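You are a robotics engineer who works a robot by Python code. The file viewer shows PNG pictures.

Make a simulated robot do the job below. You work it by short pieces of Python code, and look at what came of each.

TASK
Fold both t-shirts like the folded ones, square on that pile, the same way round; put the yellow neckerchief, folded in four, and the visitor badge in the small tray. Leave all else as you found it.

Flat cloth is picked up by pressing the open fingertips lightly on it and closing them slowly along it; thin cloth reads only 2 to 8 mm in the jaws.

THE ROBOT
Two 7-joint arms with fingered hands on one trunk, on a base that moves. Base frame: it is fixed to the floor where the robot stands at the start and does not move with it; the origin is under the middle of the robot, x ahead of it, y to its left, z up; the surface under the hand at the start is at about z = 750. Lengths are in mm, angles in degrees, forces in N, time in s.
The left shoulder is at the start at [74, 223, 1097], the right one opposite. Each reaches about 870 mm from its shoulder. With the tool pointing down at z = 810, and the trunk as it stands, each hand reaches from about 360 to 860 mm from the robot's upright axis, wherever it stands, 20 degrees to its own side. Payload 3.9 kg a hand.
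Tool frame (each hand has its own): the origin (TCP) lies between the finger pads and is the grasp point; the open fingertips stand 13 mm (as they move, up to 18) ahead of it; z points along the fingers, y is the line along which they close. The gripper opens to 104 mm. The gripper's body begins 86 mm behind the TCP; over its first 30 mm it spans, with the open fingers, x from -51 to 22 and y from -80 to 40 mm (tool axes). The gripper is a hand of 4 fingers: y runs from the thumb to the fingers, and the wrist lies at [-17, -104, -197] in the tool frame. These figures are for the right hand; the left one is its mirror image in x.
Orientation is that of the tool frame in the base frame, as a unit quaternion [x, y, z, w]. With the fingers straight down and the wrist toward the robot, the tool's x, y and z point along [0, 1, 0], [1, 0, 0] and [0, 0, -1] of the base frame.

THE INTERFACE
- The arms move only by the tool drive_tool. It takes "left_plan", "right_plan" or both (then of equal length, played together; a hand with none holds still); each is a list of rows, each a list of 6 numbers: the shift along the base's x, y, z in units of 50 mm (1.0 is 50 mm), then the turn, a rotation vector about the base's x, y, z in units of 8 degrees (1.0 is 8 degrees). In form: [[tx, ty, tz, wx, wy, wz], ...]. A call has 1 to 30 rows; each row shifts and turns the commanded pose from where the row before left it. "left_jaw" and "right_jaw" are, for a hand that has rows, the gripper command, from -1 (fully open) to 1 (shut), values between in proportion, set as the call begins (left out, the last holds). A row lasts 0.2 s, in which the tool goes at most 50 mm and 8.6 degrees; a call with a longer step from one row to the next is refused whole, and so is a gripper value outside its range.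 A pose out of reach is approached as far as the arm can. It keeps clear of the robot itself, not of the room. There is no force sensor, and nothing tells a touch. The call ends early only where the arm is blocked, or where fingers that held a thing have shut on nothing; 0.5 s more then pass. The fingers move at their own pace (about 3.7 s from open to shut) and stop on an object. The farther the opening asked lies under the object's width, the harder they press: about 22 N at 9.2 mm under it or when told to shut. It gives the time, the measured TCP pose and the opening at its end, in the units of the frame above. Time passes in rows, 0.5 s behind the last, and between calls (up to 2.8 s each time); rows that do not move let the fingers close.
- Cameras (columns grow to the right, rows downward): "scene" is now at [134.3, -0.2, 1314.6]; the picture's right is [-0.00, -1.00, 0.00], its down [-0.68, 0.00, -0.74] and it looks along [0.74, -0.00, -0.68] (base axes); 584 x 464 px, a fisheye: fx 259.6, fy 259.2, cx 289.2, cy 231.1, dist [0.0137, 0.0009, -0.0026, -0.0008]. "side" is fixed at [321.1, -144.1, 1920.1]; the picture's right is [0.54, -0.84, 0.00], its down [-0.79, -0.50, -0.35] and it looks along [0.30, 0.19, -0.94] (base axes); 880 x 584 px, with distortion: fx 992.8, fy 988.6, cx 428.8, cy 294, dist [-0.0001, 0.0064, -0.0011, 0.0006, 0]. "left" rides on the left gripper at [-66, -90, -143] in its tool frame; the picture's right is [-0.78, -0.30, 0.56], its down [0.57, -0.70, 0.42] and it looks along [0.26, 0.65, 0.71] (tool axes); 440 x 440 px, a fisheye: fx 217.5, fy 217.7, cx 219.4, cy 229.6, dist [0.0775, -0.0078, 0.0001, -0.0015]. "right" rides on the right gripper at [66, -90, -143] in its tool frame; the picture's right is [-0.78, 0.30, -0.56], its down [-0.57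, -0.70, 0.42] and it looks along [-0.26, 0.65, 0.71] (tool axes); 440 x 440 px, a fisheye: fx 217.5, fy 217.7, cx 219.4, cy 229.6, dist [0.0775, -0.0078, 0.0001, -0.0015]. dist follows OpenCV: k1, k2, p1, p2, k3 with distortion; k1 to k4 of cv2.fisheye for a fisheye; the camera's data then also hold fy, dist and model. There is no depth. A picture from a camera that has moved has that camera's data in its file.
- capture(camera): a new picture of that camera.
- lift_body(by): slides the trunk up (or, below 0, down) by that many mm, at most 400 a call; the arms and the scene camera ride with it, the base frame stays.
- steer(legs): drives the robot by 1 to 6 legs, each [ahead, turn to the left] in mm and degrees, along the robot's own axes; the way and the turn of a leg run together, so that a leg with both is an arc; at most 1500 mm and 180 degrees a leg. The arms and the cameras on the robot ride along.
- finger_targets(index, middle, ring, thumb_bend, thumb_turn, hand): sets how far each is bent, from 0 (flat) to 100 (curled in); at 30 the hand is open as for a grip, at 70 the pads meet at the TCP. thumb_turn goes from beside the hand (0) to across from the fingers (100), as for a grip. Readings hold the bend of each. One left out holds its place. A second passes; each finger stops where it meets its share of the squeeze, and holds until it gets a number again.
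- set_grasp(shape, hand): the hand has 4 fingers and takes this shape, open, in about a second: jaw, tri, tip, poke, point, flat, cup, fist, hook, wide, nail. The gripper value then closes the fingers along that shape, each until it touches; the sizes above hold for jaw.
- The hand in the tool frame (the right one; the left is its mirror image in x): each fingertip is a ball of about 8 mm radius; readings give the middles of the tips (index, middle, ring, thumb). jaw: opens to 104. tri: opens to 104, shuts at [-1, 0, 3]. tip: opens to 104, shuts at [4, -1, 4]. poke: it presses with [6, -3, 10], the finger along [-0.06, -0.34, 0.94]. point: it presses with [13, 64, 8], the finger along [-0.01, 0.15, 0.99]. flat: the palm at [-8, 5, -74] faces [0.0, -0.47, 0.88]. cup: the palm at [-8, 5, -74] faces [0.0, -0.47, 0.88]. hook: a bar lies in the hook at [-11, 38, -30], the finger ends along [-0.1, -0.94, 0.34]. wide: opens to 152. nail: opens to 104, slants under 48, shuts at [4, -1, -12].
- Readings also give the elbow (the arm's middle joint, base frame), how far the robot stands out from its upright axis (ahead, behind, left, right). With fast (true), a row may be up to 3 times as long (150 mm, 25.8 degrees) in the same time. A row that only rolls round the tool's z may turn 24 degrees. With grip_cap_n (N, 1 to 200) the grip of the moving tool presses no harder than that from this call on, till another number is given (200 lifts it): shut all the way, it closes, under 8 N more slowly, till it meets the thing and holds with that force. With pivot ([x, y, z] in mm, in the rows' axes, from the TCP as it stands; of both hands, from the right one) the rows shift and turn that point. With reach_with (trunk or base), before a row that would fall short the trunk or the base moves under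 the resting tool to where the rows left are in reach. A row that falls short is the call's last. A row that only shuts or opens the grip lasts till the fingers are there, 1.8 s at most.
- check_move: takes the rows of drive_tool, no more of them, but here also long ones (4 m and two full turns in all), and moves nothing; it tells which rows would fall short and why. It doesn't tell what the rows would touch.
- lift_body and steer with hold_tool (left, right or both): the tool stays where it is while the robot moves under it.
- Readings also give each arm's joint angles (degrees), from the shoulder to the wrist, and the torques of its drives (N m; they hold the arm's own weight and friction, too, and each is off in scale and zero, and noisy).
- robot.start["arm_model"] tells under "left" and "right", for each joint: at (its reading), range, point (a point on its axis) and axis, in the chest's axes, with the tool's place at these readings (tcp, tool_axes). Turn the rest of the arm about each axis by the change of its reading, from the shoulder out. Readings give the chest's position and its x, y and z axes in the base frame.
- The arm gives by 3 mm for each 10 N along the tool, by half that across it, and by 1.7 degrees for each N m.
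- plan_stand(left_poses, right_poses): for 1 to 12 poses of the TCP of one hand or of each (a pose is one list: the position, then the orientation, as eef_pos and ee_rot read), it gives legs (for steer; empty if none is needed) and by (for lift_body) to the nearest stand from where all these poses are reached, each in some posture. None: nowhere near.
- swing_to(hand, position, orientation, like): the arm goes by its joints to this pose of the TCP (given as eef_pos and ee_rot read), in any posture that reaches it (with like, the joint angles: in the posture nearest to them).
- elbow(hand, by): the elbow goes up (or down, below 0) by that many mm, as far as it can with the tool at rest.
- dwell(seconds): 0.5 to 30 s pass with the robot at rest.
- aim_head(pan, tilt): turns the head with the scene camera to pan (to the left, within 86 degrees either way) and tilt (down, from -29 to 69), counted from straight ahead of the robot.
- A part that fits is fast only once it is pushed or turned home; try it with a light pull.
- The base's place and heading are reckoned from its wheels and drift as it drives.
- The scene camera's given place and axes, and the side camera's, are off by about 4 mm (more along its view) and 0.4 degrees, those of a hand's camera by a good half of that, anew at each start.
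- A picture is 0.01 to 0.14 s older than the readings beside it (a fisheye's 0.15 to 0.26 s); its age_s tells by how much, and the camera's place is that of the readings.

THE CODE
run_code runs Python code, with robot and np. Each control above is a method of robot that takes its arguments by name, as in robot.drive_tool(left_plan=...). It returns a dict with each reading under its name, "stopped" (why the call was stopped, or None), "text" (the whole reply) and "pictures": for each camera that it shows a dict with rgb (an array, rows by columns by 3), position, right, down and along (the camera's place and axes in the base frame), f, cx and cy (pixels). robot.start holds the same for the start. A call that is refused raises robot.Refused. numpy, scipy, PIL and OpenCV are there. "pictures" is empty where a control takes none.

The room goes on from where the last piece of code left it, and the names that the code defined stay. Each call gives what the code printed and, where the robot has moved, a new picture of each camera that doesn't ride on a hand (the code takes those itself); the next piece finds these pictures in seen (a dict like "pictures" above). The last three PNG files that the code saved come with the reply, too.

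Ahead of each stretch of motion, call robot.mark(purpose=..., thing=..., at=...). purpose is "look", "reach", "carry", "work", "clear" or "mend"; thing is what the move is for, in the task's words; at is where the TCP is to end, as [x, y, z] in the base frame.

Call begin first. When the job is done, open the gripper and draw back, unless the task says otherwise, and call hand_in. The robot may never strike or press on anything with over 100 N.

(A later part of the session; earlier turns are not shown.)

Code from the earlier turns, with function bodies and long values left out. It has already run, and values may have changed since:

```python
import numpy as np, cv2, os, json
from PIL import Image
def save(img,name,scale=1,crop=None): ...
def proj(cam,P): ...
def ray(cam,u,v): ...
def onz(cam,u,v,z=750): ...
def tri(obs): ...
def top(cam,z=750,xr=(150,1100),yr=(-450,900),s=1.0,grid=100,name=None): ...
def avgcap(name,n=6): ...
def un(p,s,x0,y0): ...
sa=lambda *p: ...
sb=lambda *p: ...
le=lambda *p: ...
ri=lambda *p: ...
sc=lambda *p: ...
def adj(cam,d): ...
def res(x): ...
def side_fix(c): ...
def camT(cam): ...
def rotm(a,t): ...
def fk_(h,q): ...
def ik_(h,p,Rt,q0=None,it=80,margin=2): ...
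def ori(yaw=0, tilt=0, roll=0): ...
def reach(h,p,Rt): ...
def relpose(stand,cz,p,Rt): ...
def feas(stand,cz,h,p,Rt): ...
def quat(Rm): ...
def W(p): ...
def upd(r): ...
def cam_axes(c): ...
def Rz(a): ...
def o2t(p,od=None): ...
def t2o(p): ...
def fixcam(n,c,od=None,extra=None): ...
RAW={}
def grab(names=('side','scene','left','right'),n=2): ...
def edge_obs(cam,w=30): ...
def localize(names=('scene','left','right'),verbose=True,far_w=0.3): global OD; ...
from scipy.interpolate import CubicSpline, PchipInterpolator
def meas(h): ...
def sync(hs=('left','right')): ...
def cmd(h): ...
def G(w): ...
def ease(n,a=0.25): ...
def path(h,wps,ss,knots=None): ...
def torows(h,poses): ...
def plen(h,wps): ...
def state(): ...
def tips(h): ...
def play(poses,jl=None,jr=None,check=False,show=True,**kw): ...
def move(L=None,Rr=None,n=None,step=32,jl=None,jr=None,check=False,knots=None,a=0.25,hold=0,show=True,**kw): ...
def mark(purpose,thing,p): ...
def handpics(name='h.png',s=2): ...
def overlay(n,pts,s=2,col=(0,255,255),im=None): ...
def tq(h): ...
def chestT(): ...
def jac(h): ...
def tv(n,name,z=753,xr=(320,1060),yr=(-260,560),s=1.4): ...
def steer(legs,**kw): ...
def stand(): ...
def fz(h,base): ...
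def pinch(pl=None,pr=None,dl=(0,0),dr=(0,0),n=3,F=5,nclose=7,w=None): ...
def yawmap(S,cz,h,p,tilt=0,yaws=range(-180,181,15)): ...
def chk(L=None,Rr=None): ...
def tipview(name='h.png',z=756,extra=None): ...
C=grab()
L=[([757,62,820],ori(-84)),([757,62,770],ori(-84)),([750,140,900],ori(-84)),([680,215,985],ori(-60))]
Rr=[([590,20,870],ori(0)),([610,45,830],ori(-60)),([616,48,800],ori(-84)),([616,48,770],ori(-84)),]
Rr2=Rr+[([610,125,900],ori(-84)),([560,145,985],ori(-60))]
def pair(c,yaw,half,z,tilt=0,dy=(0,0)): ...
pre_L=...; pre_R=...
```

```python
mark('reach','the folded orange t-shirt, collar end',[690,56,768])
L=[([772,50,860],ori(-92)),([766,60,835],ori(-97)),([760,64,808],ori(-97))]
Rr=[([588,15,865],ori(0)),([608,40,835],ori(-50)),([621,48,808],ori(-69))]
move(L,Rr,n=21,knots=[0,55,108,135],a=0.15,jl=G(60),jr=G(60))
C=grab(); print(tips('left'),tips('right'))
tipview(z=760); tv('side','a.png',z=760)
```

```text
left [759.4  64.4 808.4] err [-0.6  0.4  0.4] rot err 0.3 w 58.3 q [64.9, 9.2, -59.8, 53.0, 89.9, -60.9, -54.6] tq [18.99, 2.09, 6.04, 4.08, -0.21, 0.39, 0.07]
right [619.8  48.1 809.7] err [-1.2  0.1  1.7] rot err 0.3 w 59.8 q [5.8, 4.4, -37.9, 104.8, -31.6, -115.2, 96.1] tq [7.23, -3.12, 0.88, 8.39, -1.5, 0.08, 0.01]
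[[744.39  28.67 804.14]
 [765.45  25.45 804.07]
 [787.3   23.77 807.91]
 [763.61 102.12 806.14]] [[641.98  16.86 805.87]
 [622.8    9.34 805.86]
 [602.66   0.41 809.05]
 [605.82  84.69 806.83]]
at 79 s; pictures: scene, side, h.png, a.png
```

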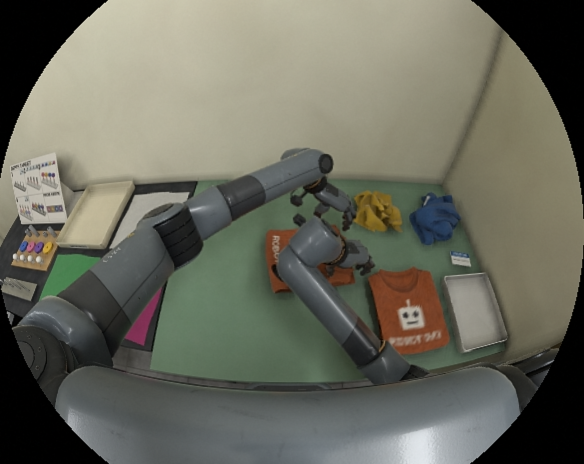

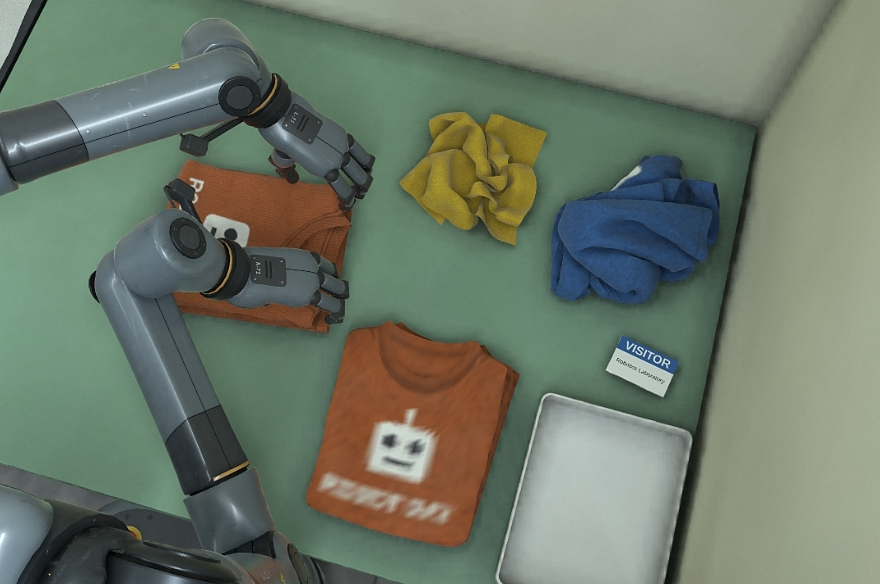

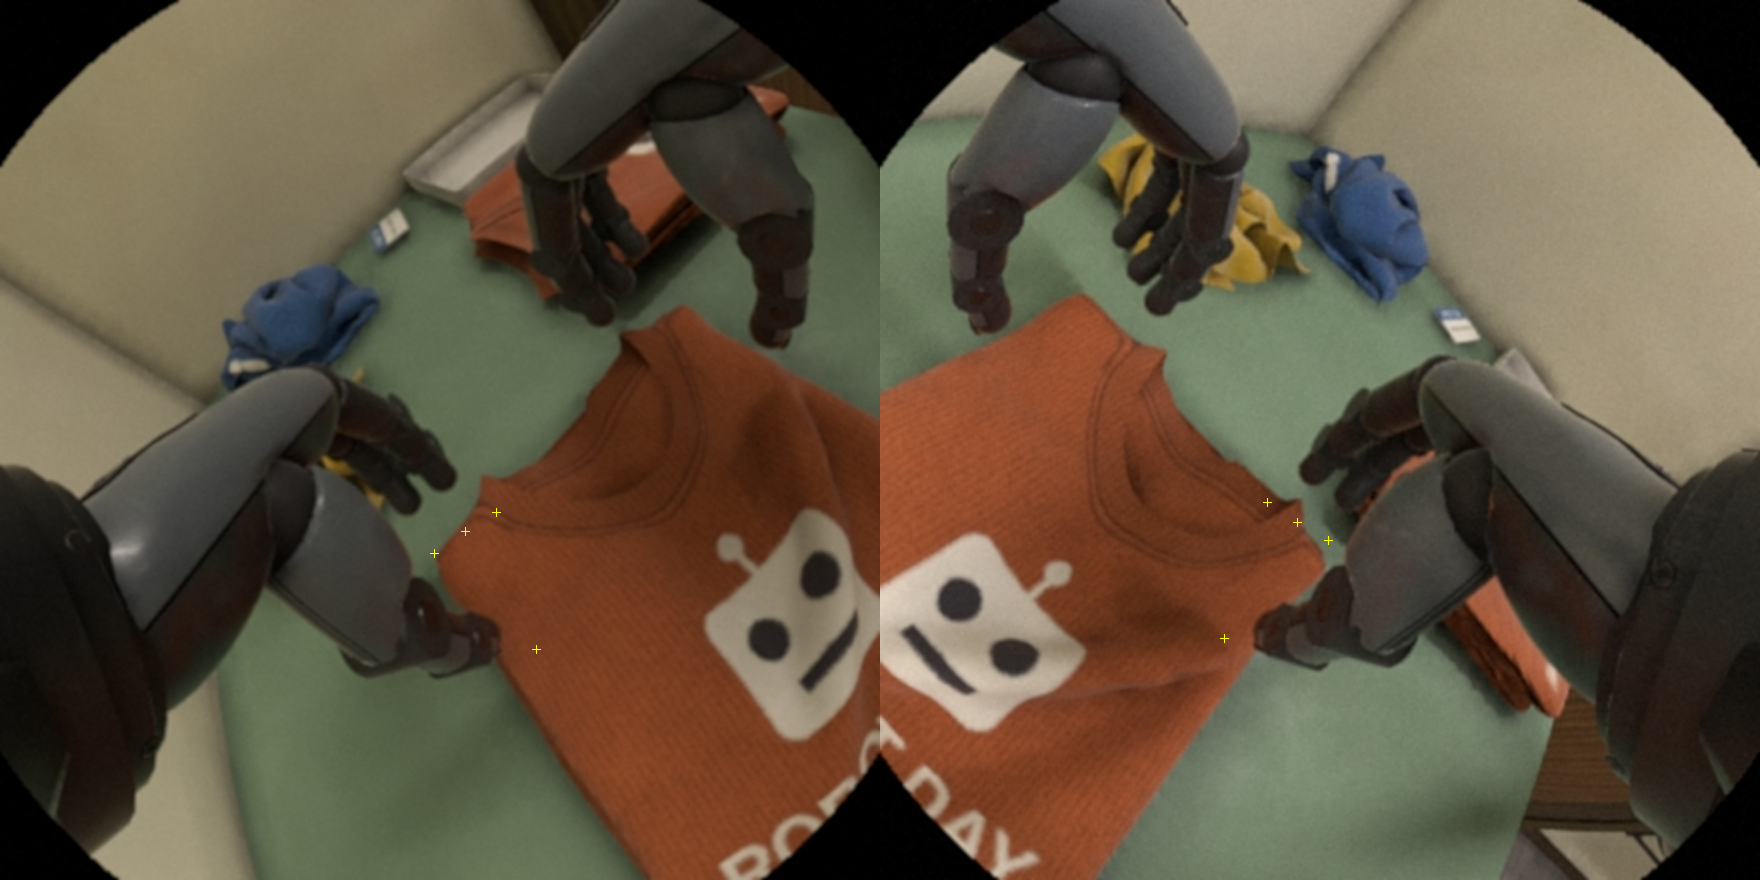

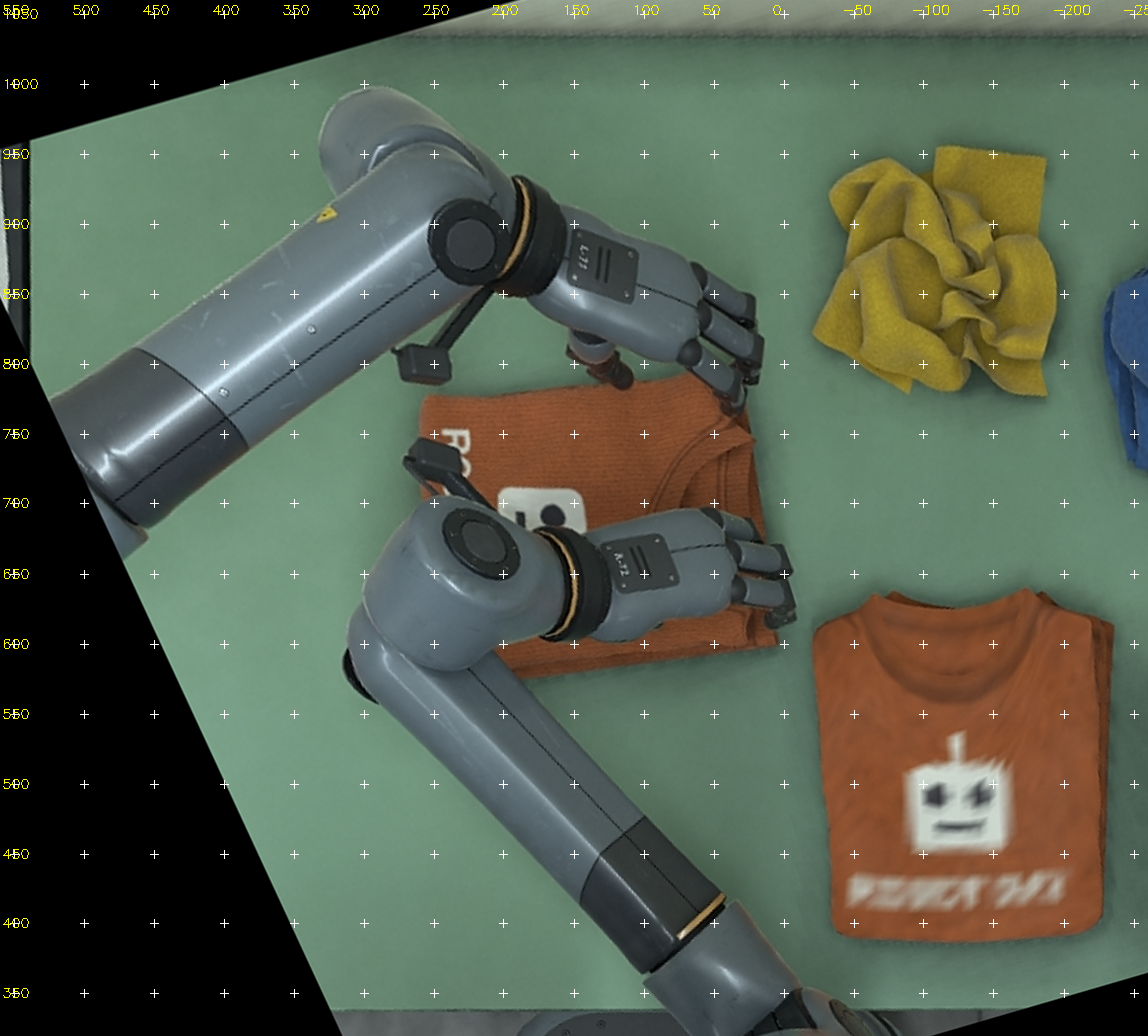

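```python
pinch([760,67,766],[622,51,766],(0,0),(0,0),n=5,nclose=12,F=7)
mark('carry','the folded orange t-shirt to the pile',[580,-125,805])
ps=[pair(c,y,70,z,dy=(-13,15)) for c,y,z in[((691,60),-83.4,785),((690,70),-80,830)]]
move([p[0] for p in ps],[p[1] for p in ps],n=6)
C=grab(); handpics('h1.png'); tv('side','a.png',z=760)
```

```text
left force 8.0 err z 2.4 dz 0.5 j 0.04
right force 13.7 err z 4.1 dz 2.0 j -0.00
left [758.6  67.4 768.9] err [-1.4  0.4  2.4] rot err 0.4 w 1.1 q [63.7, 4.3, -59.2, 43.4, 90.2, -59.1, -61.4] tq [17.2, 1.98, 4.29, 3.47, -0.2, 0.34, -0.06]
right [620.9  51.2 771.7] err [-1.1  0.2  3.7] rot err 0.3 w 0.0 q [4.1, 4.2, -38.5, 99.8, -31.5, -109.7, 99.6] tq [5.48, -2.97, 0.4, 6.57, -0.96, -0.23, -0.01]
    [[-6.6, 3.2, 3.6], [11.1, 4.1, 3.5], [28.3, 0.1, 1.1], [-0.3, -15.2, 2.2]]
    [[7.1, 2.7, 4.2], [-10.6, 4.4, 5.4], [-29.1, 0.5, 1.2], [-0.2, -19.7, 3.4]]
left [758.6  82.1 831. ] err [-0.3 -0.1  1. ] rot err 0.3 w 0.0 q [63.7, 16.6, -60.8, 64.7, 87.9, -59.9, -45.1] tq [19.7, 2.53, 7.36, 3.21, -0.4, 0.53, -0.03]
right [620.2  57.9 831.9] err [-0.9  0.   1.9] rot err 0.2 w 0.0 q [5.4, 1.4, -37.2, 107.2, -35.4, -115.1, 89.4] tq [6.69, -4.61, -0.15, 7.9, -1.62, -0.24, 0.07]
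at 86 s; pictures: scene, side, h1.png, a.png
```

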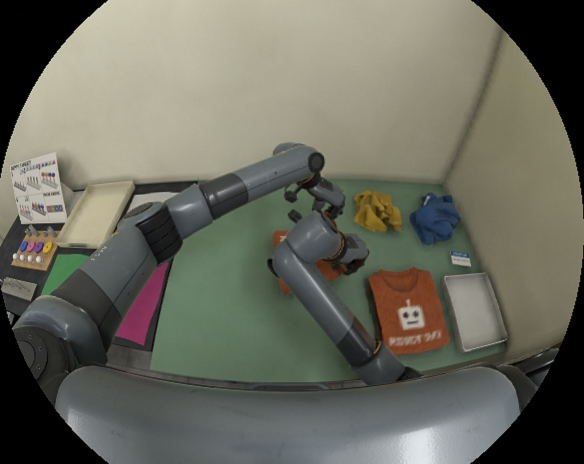

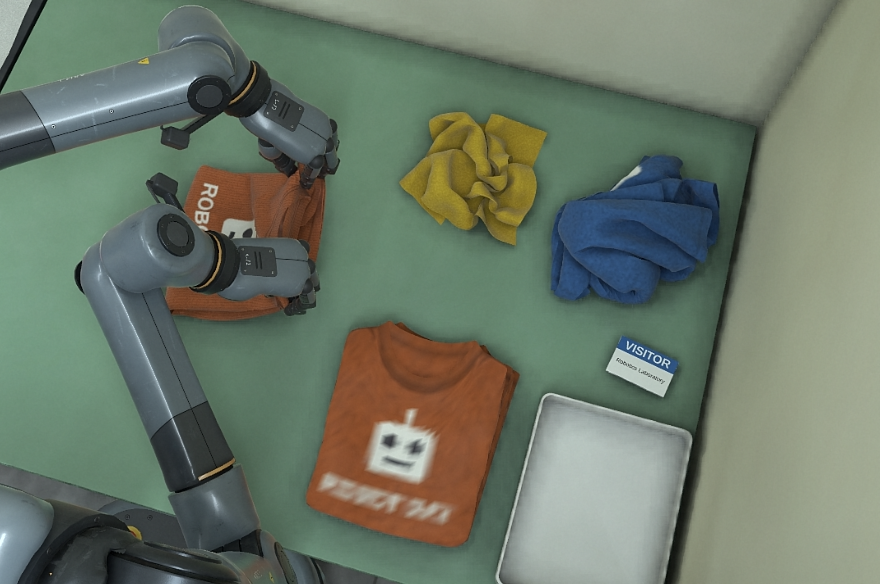

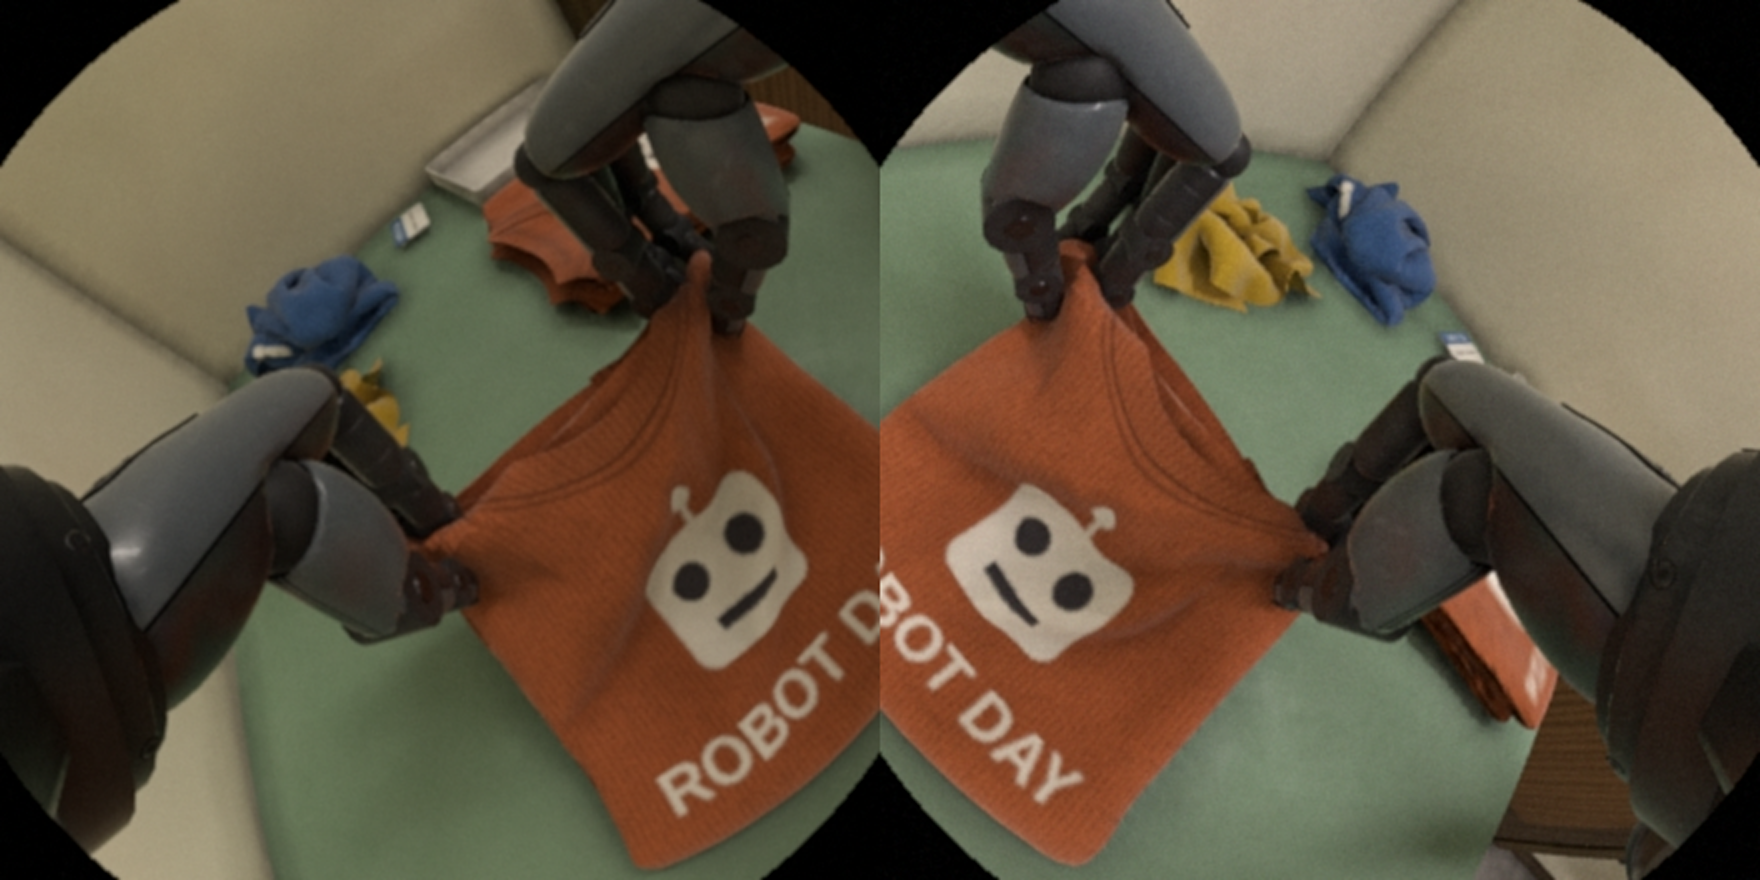

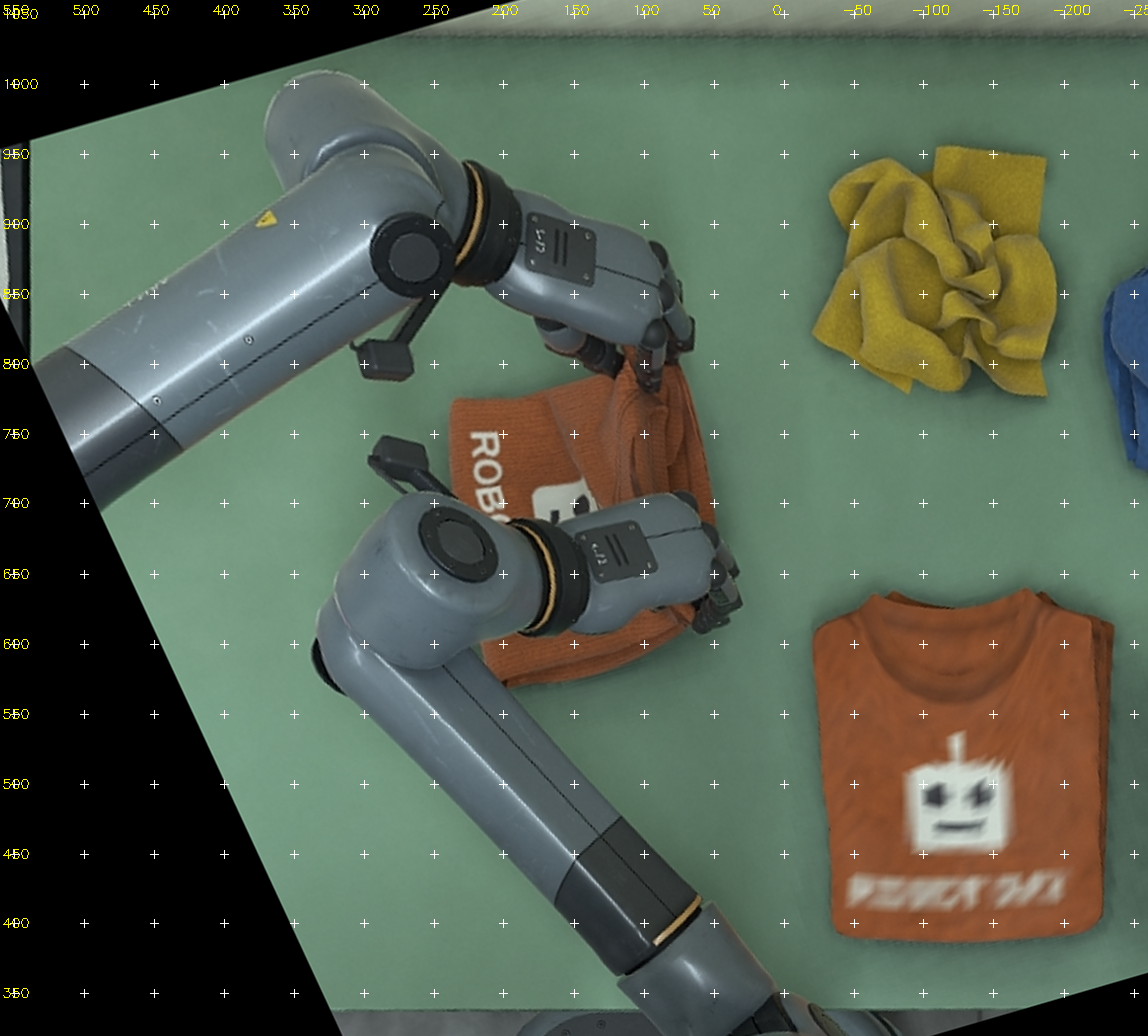

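```python
seq=[((688,90),-66,890),((685,100),-42,940),((680,108),-10,952),((677,115),31.5,952)]
ps=[pair(c,y,70,z,dy=(-13,15)) for c,y,z in seq]
def pairpath(seq,half,dy,n,knots=None,a=0.25):
    # seq: list of (u,v,yaw,z,tilt), the first being the present one
    S=np.array(seq,float)
    if knots is None:
        d=np.sqrt((np.diff(S[:,[0,1,3]],axis=0)**2).sum(1)+(3.5*np.diff(S[:,2]))**2+(3*np.diff(S[:,4]))**2); knots=np.r_[0,np.cumsum(d)]
    k=np.array(knots,float)/knots[-1]; X=PchipInterpolator(k,S)(np.clip(ease(n,a),0,1))
    ps=[pair(x[:2],x[2],half,x[3],x[4],dy) for x in X]
    return {'left':[(np.array(p[0][0]),p[0][1]) for p in ps],'right':[(np.array(p[1][0]),p[1][1]) for p in ps]}
P=pairpath([(690,70,-80,830,0),(688,90,-66,890,0),(685,100,-42,940,0),(680,108,-10,952,3),(677,115,31.5,952,5)],70,(-13,15),24)
r=play(P,check=True)
if 'every row' in r['text']:
    play(P)
    upd(robot.lift_body(by=40)); sync()
    C=grab(); handpics('h1.png'); save(C['scene']['rgb'],'b.png',4,(180,100,460,330)); state()
```

```text
every row is in reach
left fingertips at the last pose, as now bent (base frame): [[572.0, 335.0, 950.0], [562.0, 350.0, 950.0], [548.0, 362.0, 952.0], [551.0, 330.0, 949.0]]
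right fingertips at the last pose, as now bent (base frame): [[662.0, 250.0, 950.0], [678.0, 242.0, 949.0], [693.0, 231.0, 953.0], [658.0, 227.0, 948.0]]
left [640.6 174.8 952.7] err [0.1 0.1 0.7] rot err 0.2 w 0.0 q [54.4, 29.1, -69.4, 123.2, 20.5, -115.1, 102.9] tq [13.49, 1.18, 7.55, 3.91, -1.33, -0.31, -0.01]
right [712.4  55.4 953.4] err [-1.2  0.1  1.4] rot err 0.3 w 0.0 q [19.1, 22.9, -10.3, 121.0, 43.8, -89.5, -9.9] tq [11.35, 2.65, 4.04, 6.89, -0.61, 0.75, 0.05]
left [640.1 174.8 992.1] err [0. 0. 0.] rot err 0.0 w 0.0 q [54.4, 29.1, -69.3, 123.2, 20.6, -115.1, 102.8] tq [13.92, 0.76, 7.66, 4.0, -1.28, -0.37, 0.0]
right [712.8  55.3 992.9] err [0. 0. 0.] rot err 0.0 w 0.0 q [19.1, 22.8, -10.2, 120.9, 43.8, -89.6, -9.9] tq [11.45, 2.83, 3.98, 7.48, -0.67, 0.7, 0.04]
at 93 s; pictures: scene, side, h1.png, b.png
```

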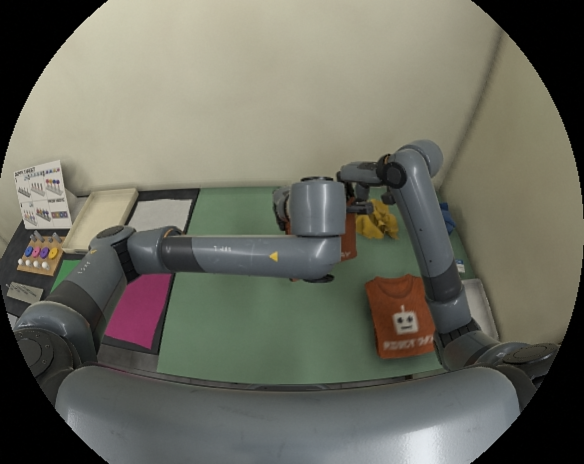

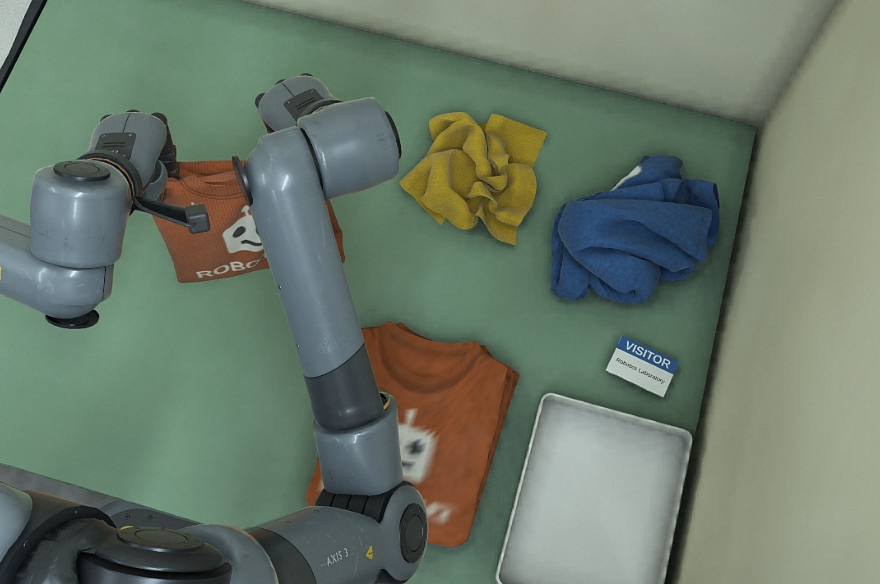

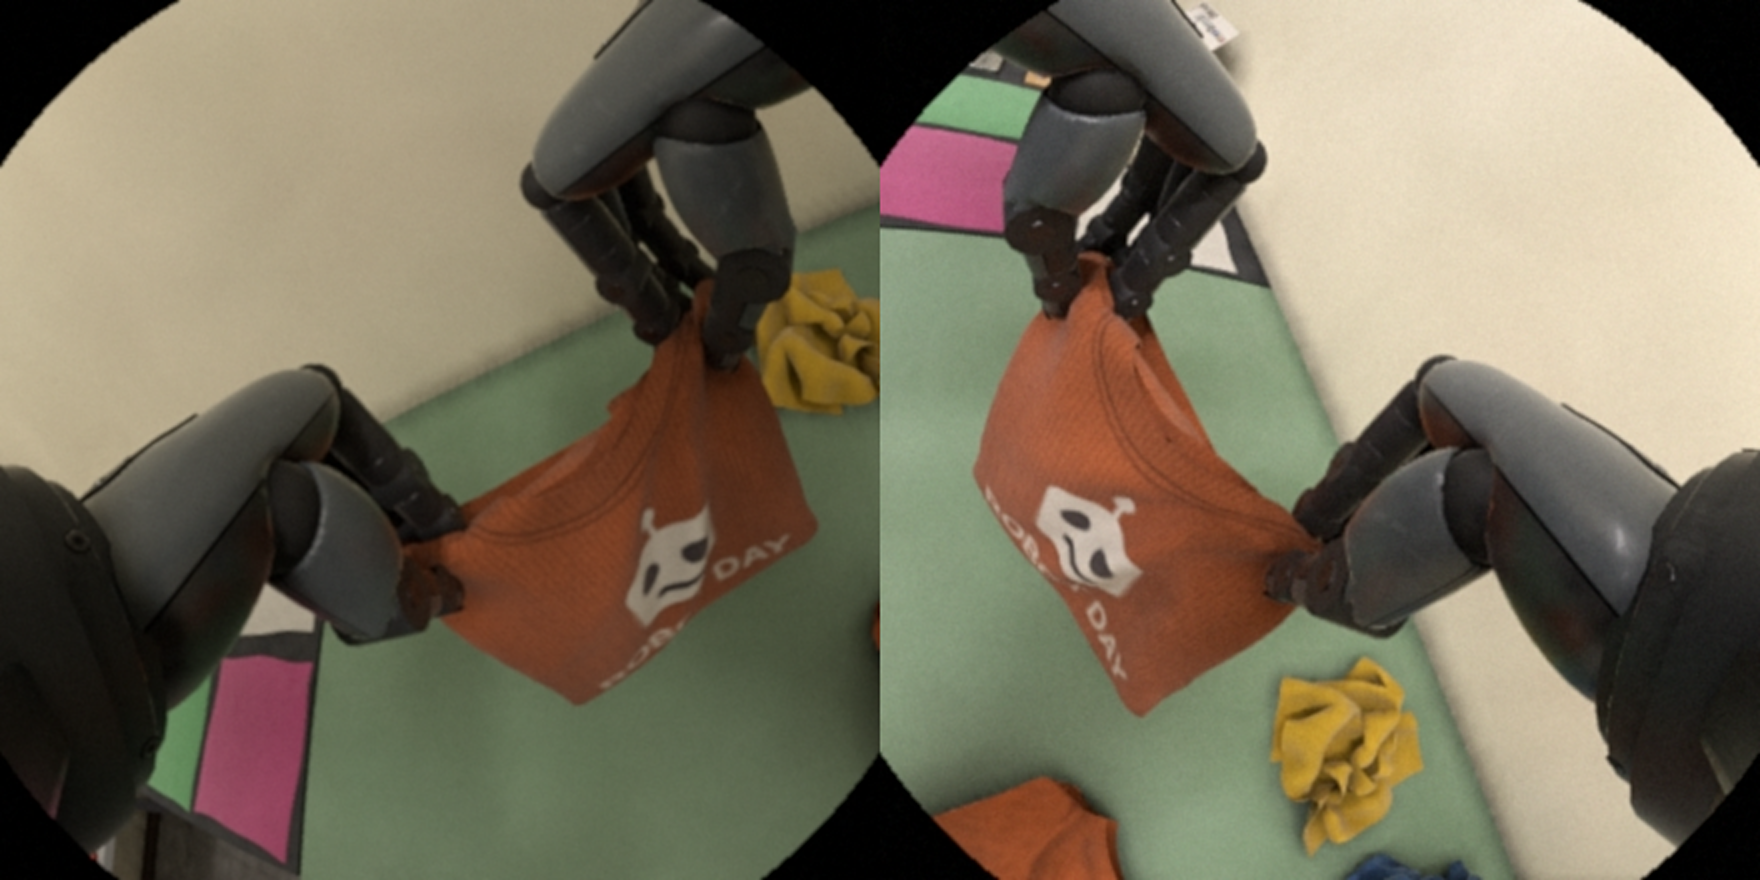

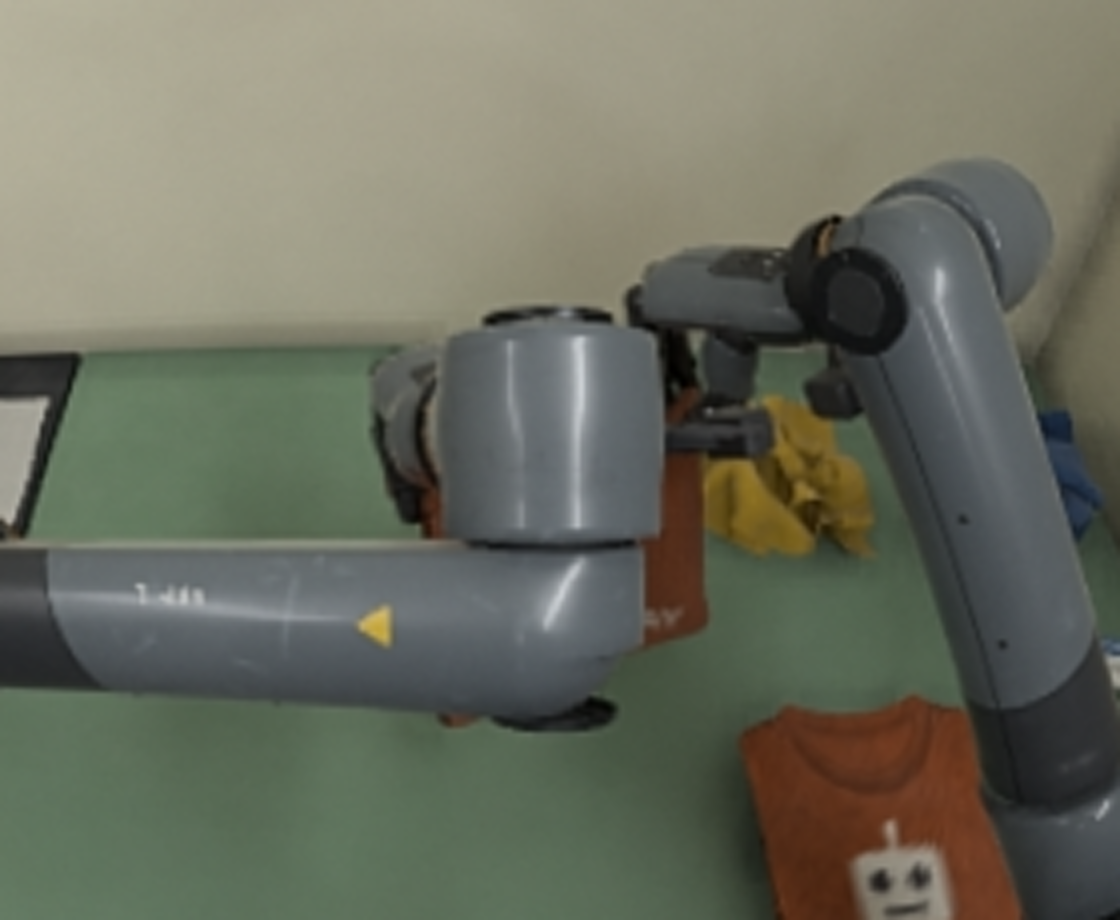

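```python
def h2(x,y): return un((x%880,y),2,0,0)
cl=tri([(C['left'],*h2(578,705)),(C['right'],*h2(975,470)),(C['side'],178,282)]); cr=tri([(C['left'],*h2(817,528)),(C['right'],*h2(1140,716)),(C['side'],344,262)])
cen=(meas('left')[0]+meas('right')[0])/2
print(cl,cr,Rz(-31.5)@(cl[0]-cen),Rz(-31.5)@(cr[0]-cen))
steer([[-170,0],[0,-30]])
C=grab(); localize(); C={n:fixcam(n,RAW[n]) for n in RAW}; print(stand()); state()
handpics('h1.png'); tv('scene','b.png',z=783,xr=(300,800),yr=(-400,200),s=2)
```

```text
(array([590.84, 183.7 , 825.95]), array([3.2, 1.4, 2.7])) (array([671.04,   1.71, 815.77]), array([2.7, 2. , 3.1])) [ -37.15  103.24 -166.55] [ -63.86  -93.83 -176.73]
OD [  5.42   1.02 -15.9 ]
scene {'near': (58, 0.3), 'far': (65, 2.3), 'left': (14, -0.4), 'right': (15, -0.1)}
left {'far': (6, 2.5), 'left': (4, 6.0), 'right': (2, -0.4)}
right {'far': (1, 5.7)}
[  -2.58  185.37  -29.16 1226.7 ]
left [405.1 -60.  992.9] err [0. 0. 0.] rot err 0.0 w 0.0 q [54.4, 29.1, -69.2, 123.2, 20.6, -115.1, 102.7] tq [13.15, 1.32, 7.37, 3.87, -1.41, -0.13, 0.03]
right [ 409.1 -199.6  993.5] err [0. 0. 0.] rot err 0.0 w 0.0 q [19.1, 22.9, -10.2, 121.0, 43.8, -89.6, -9.9] tq [11.69, 1.92, 3.71, 7.07, -0.89, 0.9, 0.1]
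at 98 s; pictures: scene, side, h1.png, b.png
```

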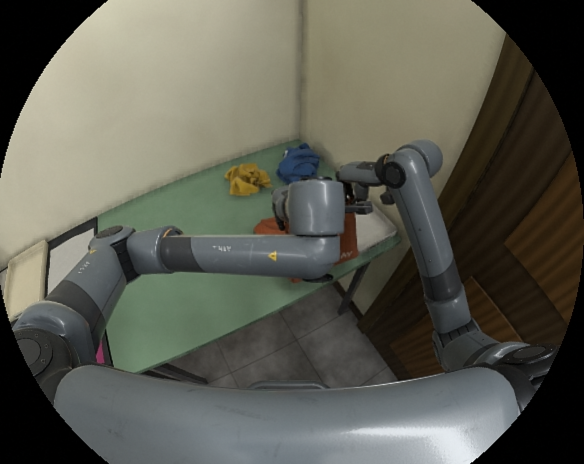

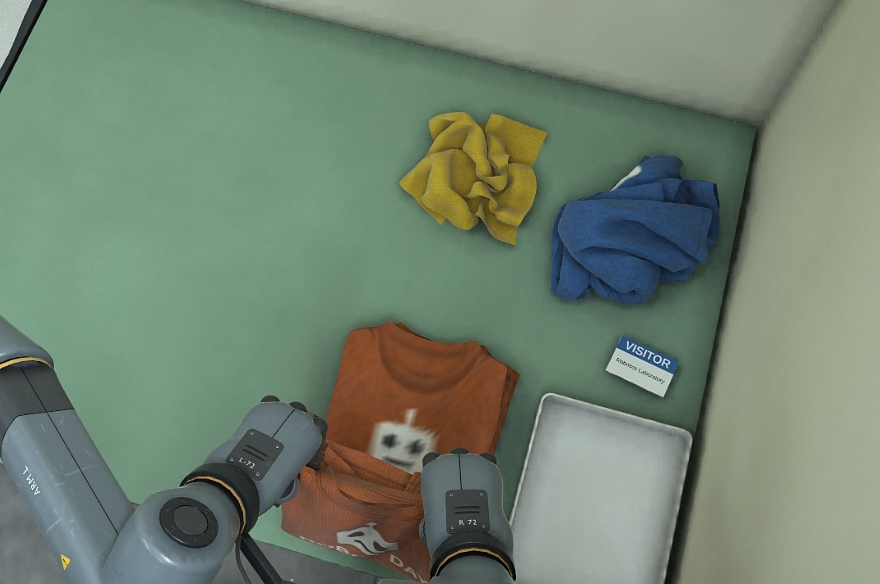

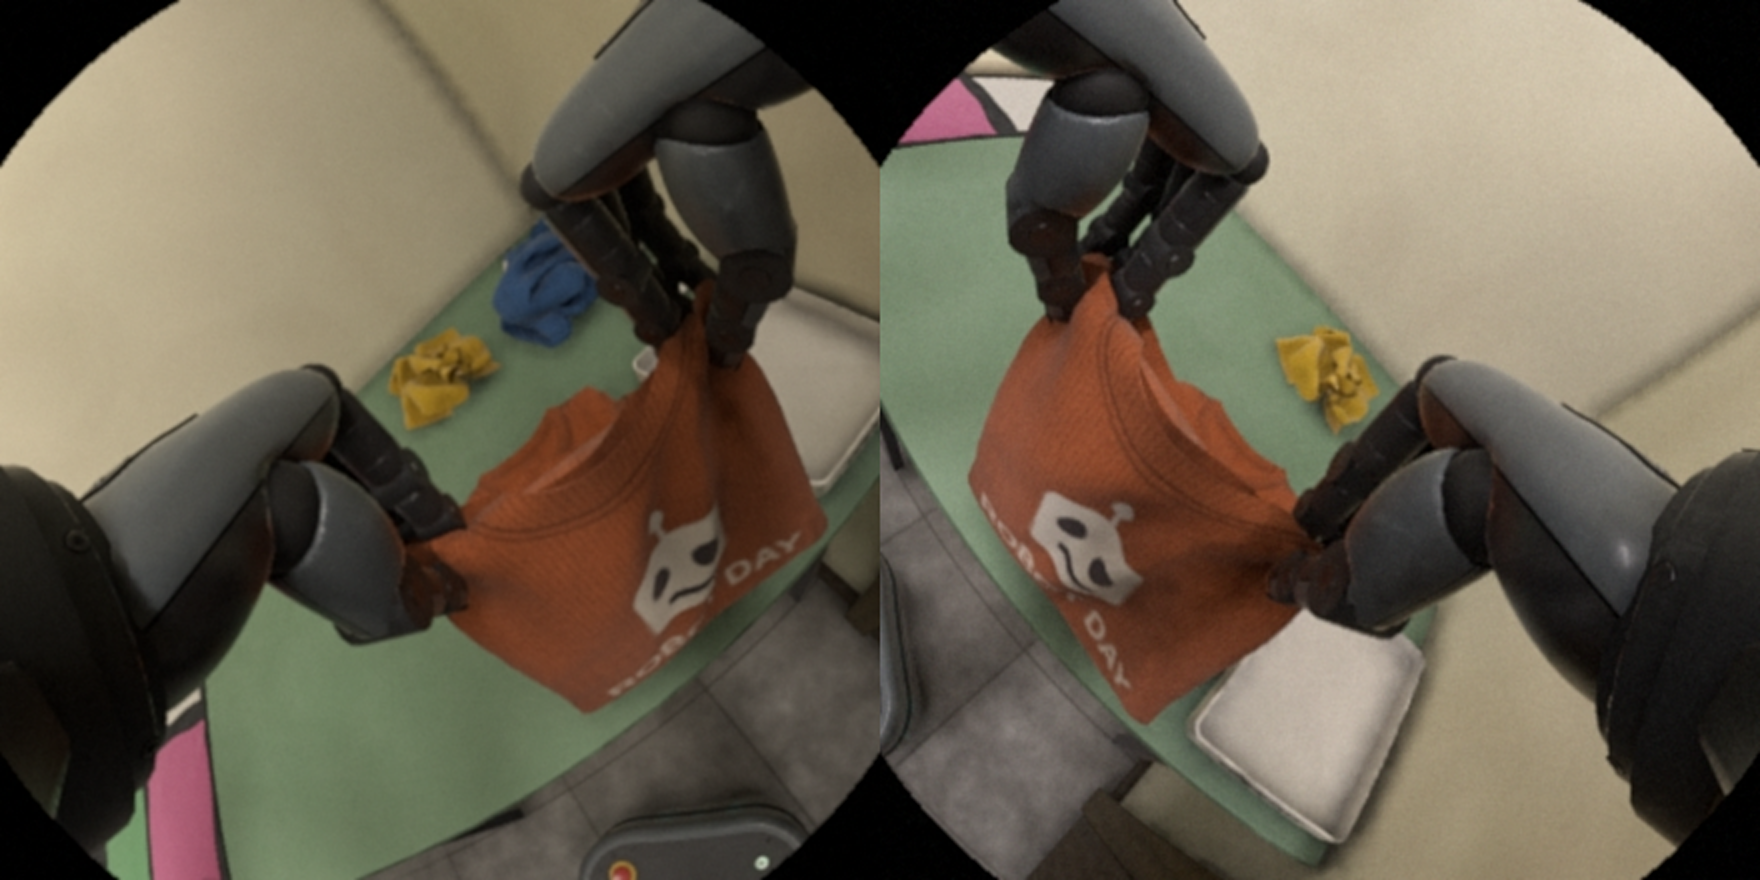

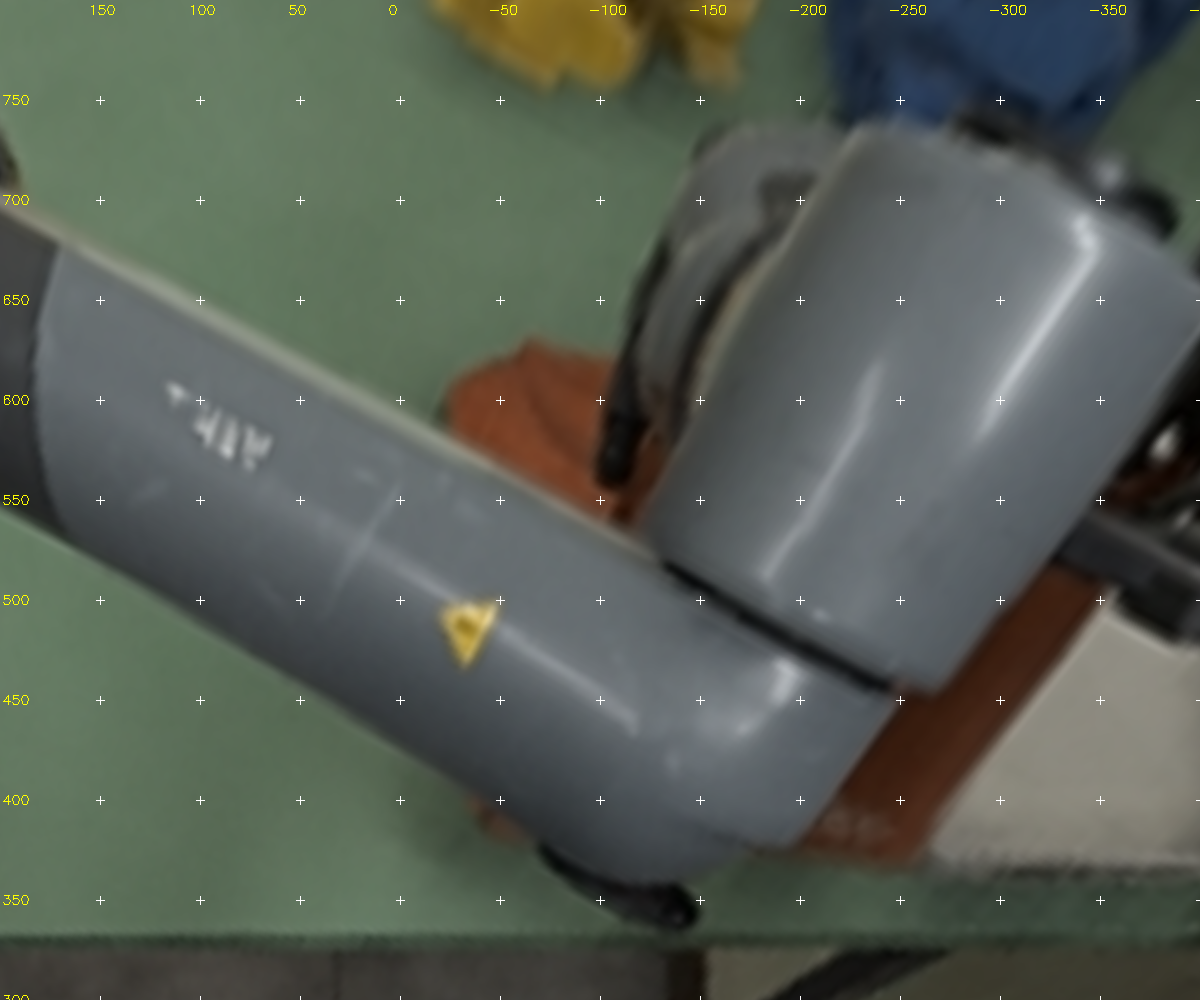

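```python
P=pairpath([(407,-130,1.7,993,5),(432,-133,6,975,5),(444,-133,7,956,5),(497,-132,5,920,5),(542,-131,3,872,3),(564,-131,1.5,818,0)],70,(-13,15),18)
r=play(P,check=True)
if 'every row' in r['text']:
    play(P)
    C=grab(); handpics('h1.png')
    Image.fromarray(np.hstack([top(C[n],z=792,xr=(320,700),yr=(-300,30),s=1.8,grid=50) for n in('left','right','side')])).save('a.png')
```

```text
every row is in reach
left fingertips at the last pose, as now bent (base frame): [[555.0, 86.0, 814.0], [556.0, 104.0, 812.0], [551.0, 122.0, 817.0], [537.0, 97.0, 815.0]]
right fingertips at the last pose, as now bent (base frame): [[593.0, -33.0, 814.0], [602.0, -49.0, 813.0], [610.0, -65.0, 817.0], [577.0, -48.0, 814.0]]
left [561.9 -61.4 818.4] err [-0.3 -0.4  0.4] rot err 0.4 w 0.0 q [49.1, 32.9, -73.9, 89.3, 19.2, -75.2, 94.1] tq [14.94, 3.51, 7.21, 3.59, -1.22, -0.21, 0.04]
right [ 566.6 -200.7  820. ] err [0.8 0.3 2. ] rot err 0.1 w 0.0 q [40.1, 12.9, -26.9, 64.9, 41.3, -59.2, -19.3] tq [14.58, 2.14, 3.68, 6.82, -1.07, 0.34, -0.07]
at 103 s; pictures: scene, side, h1.png, a.png
```

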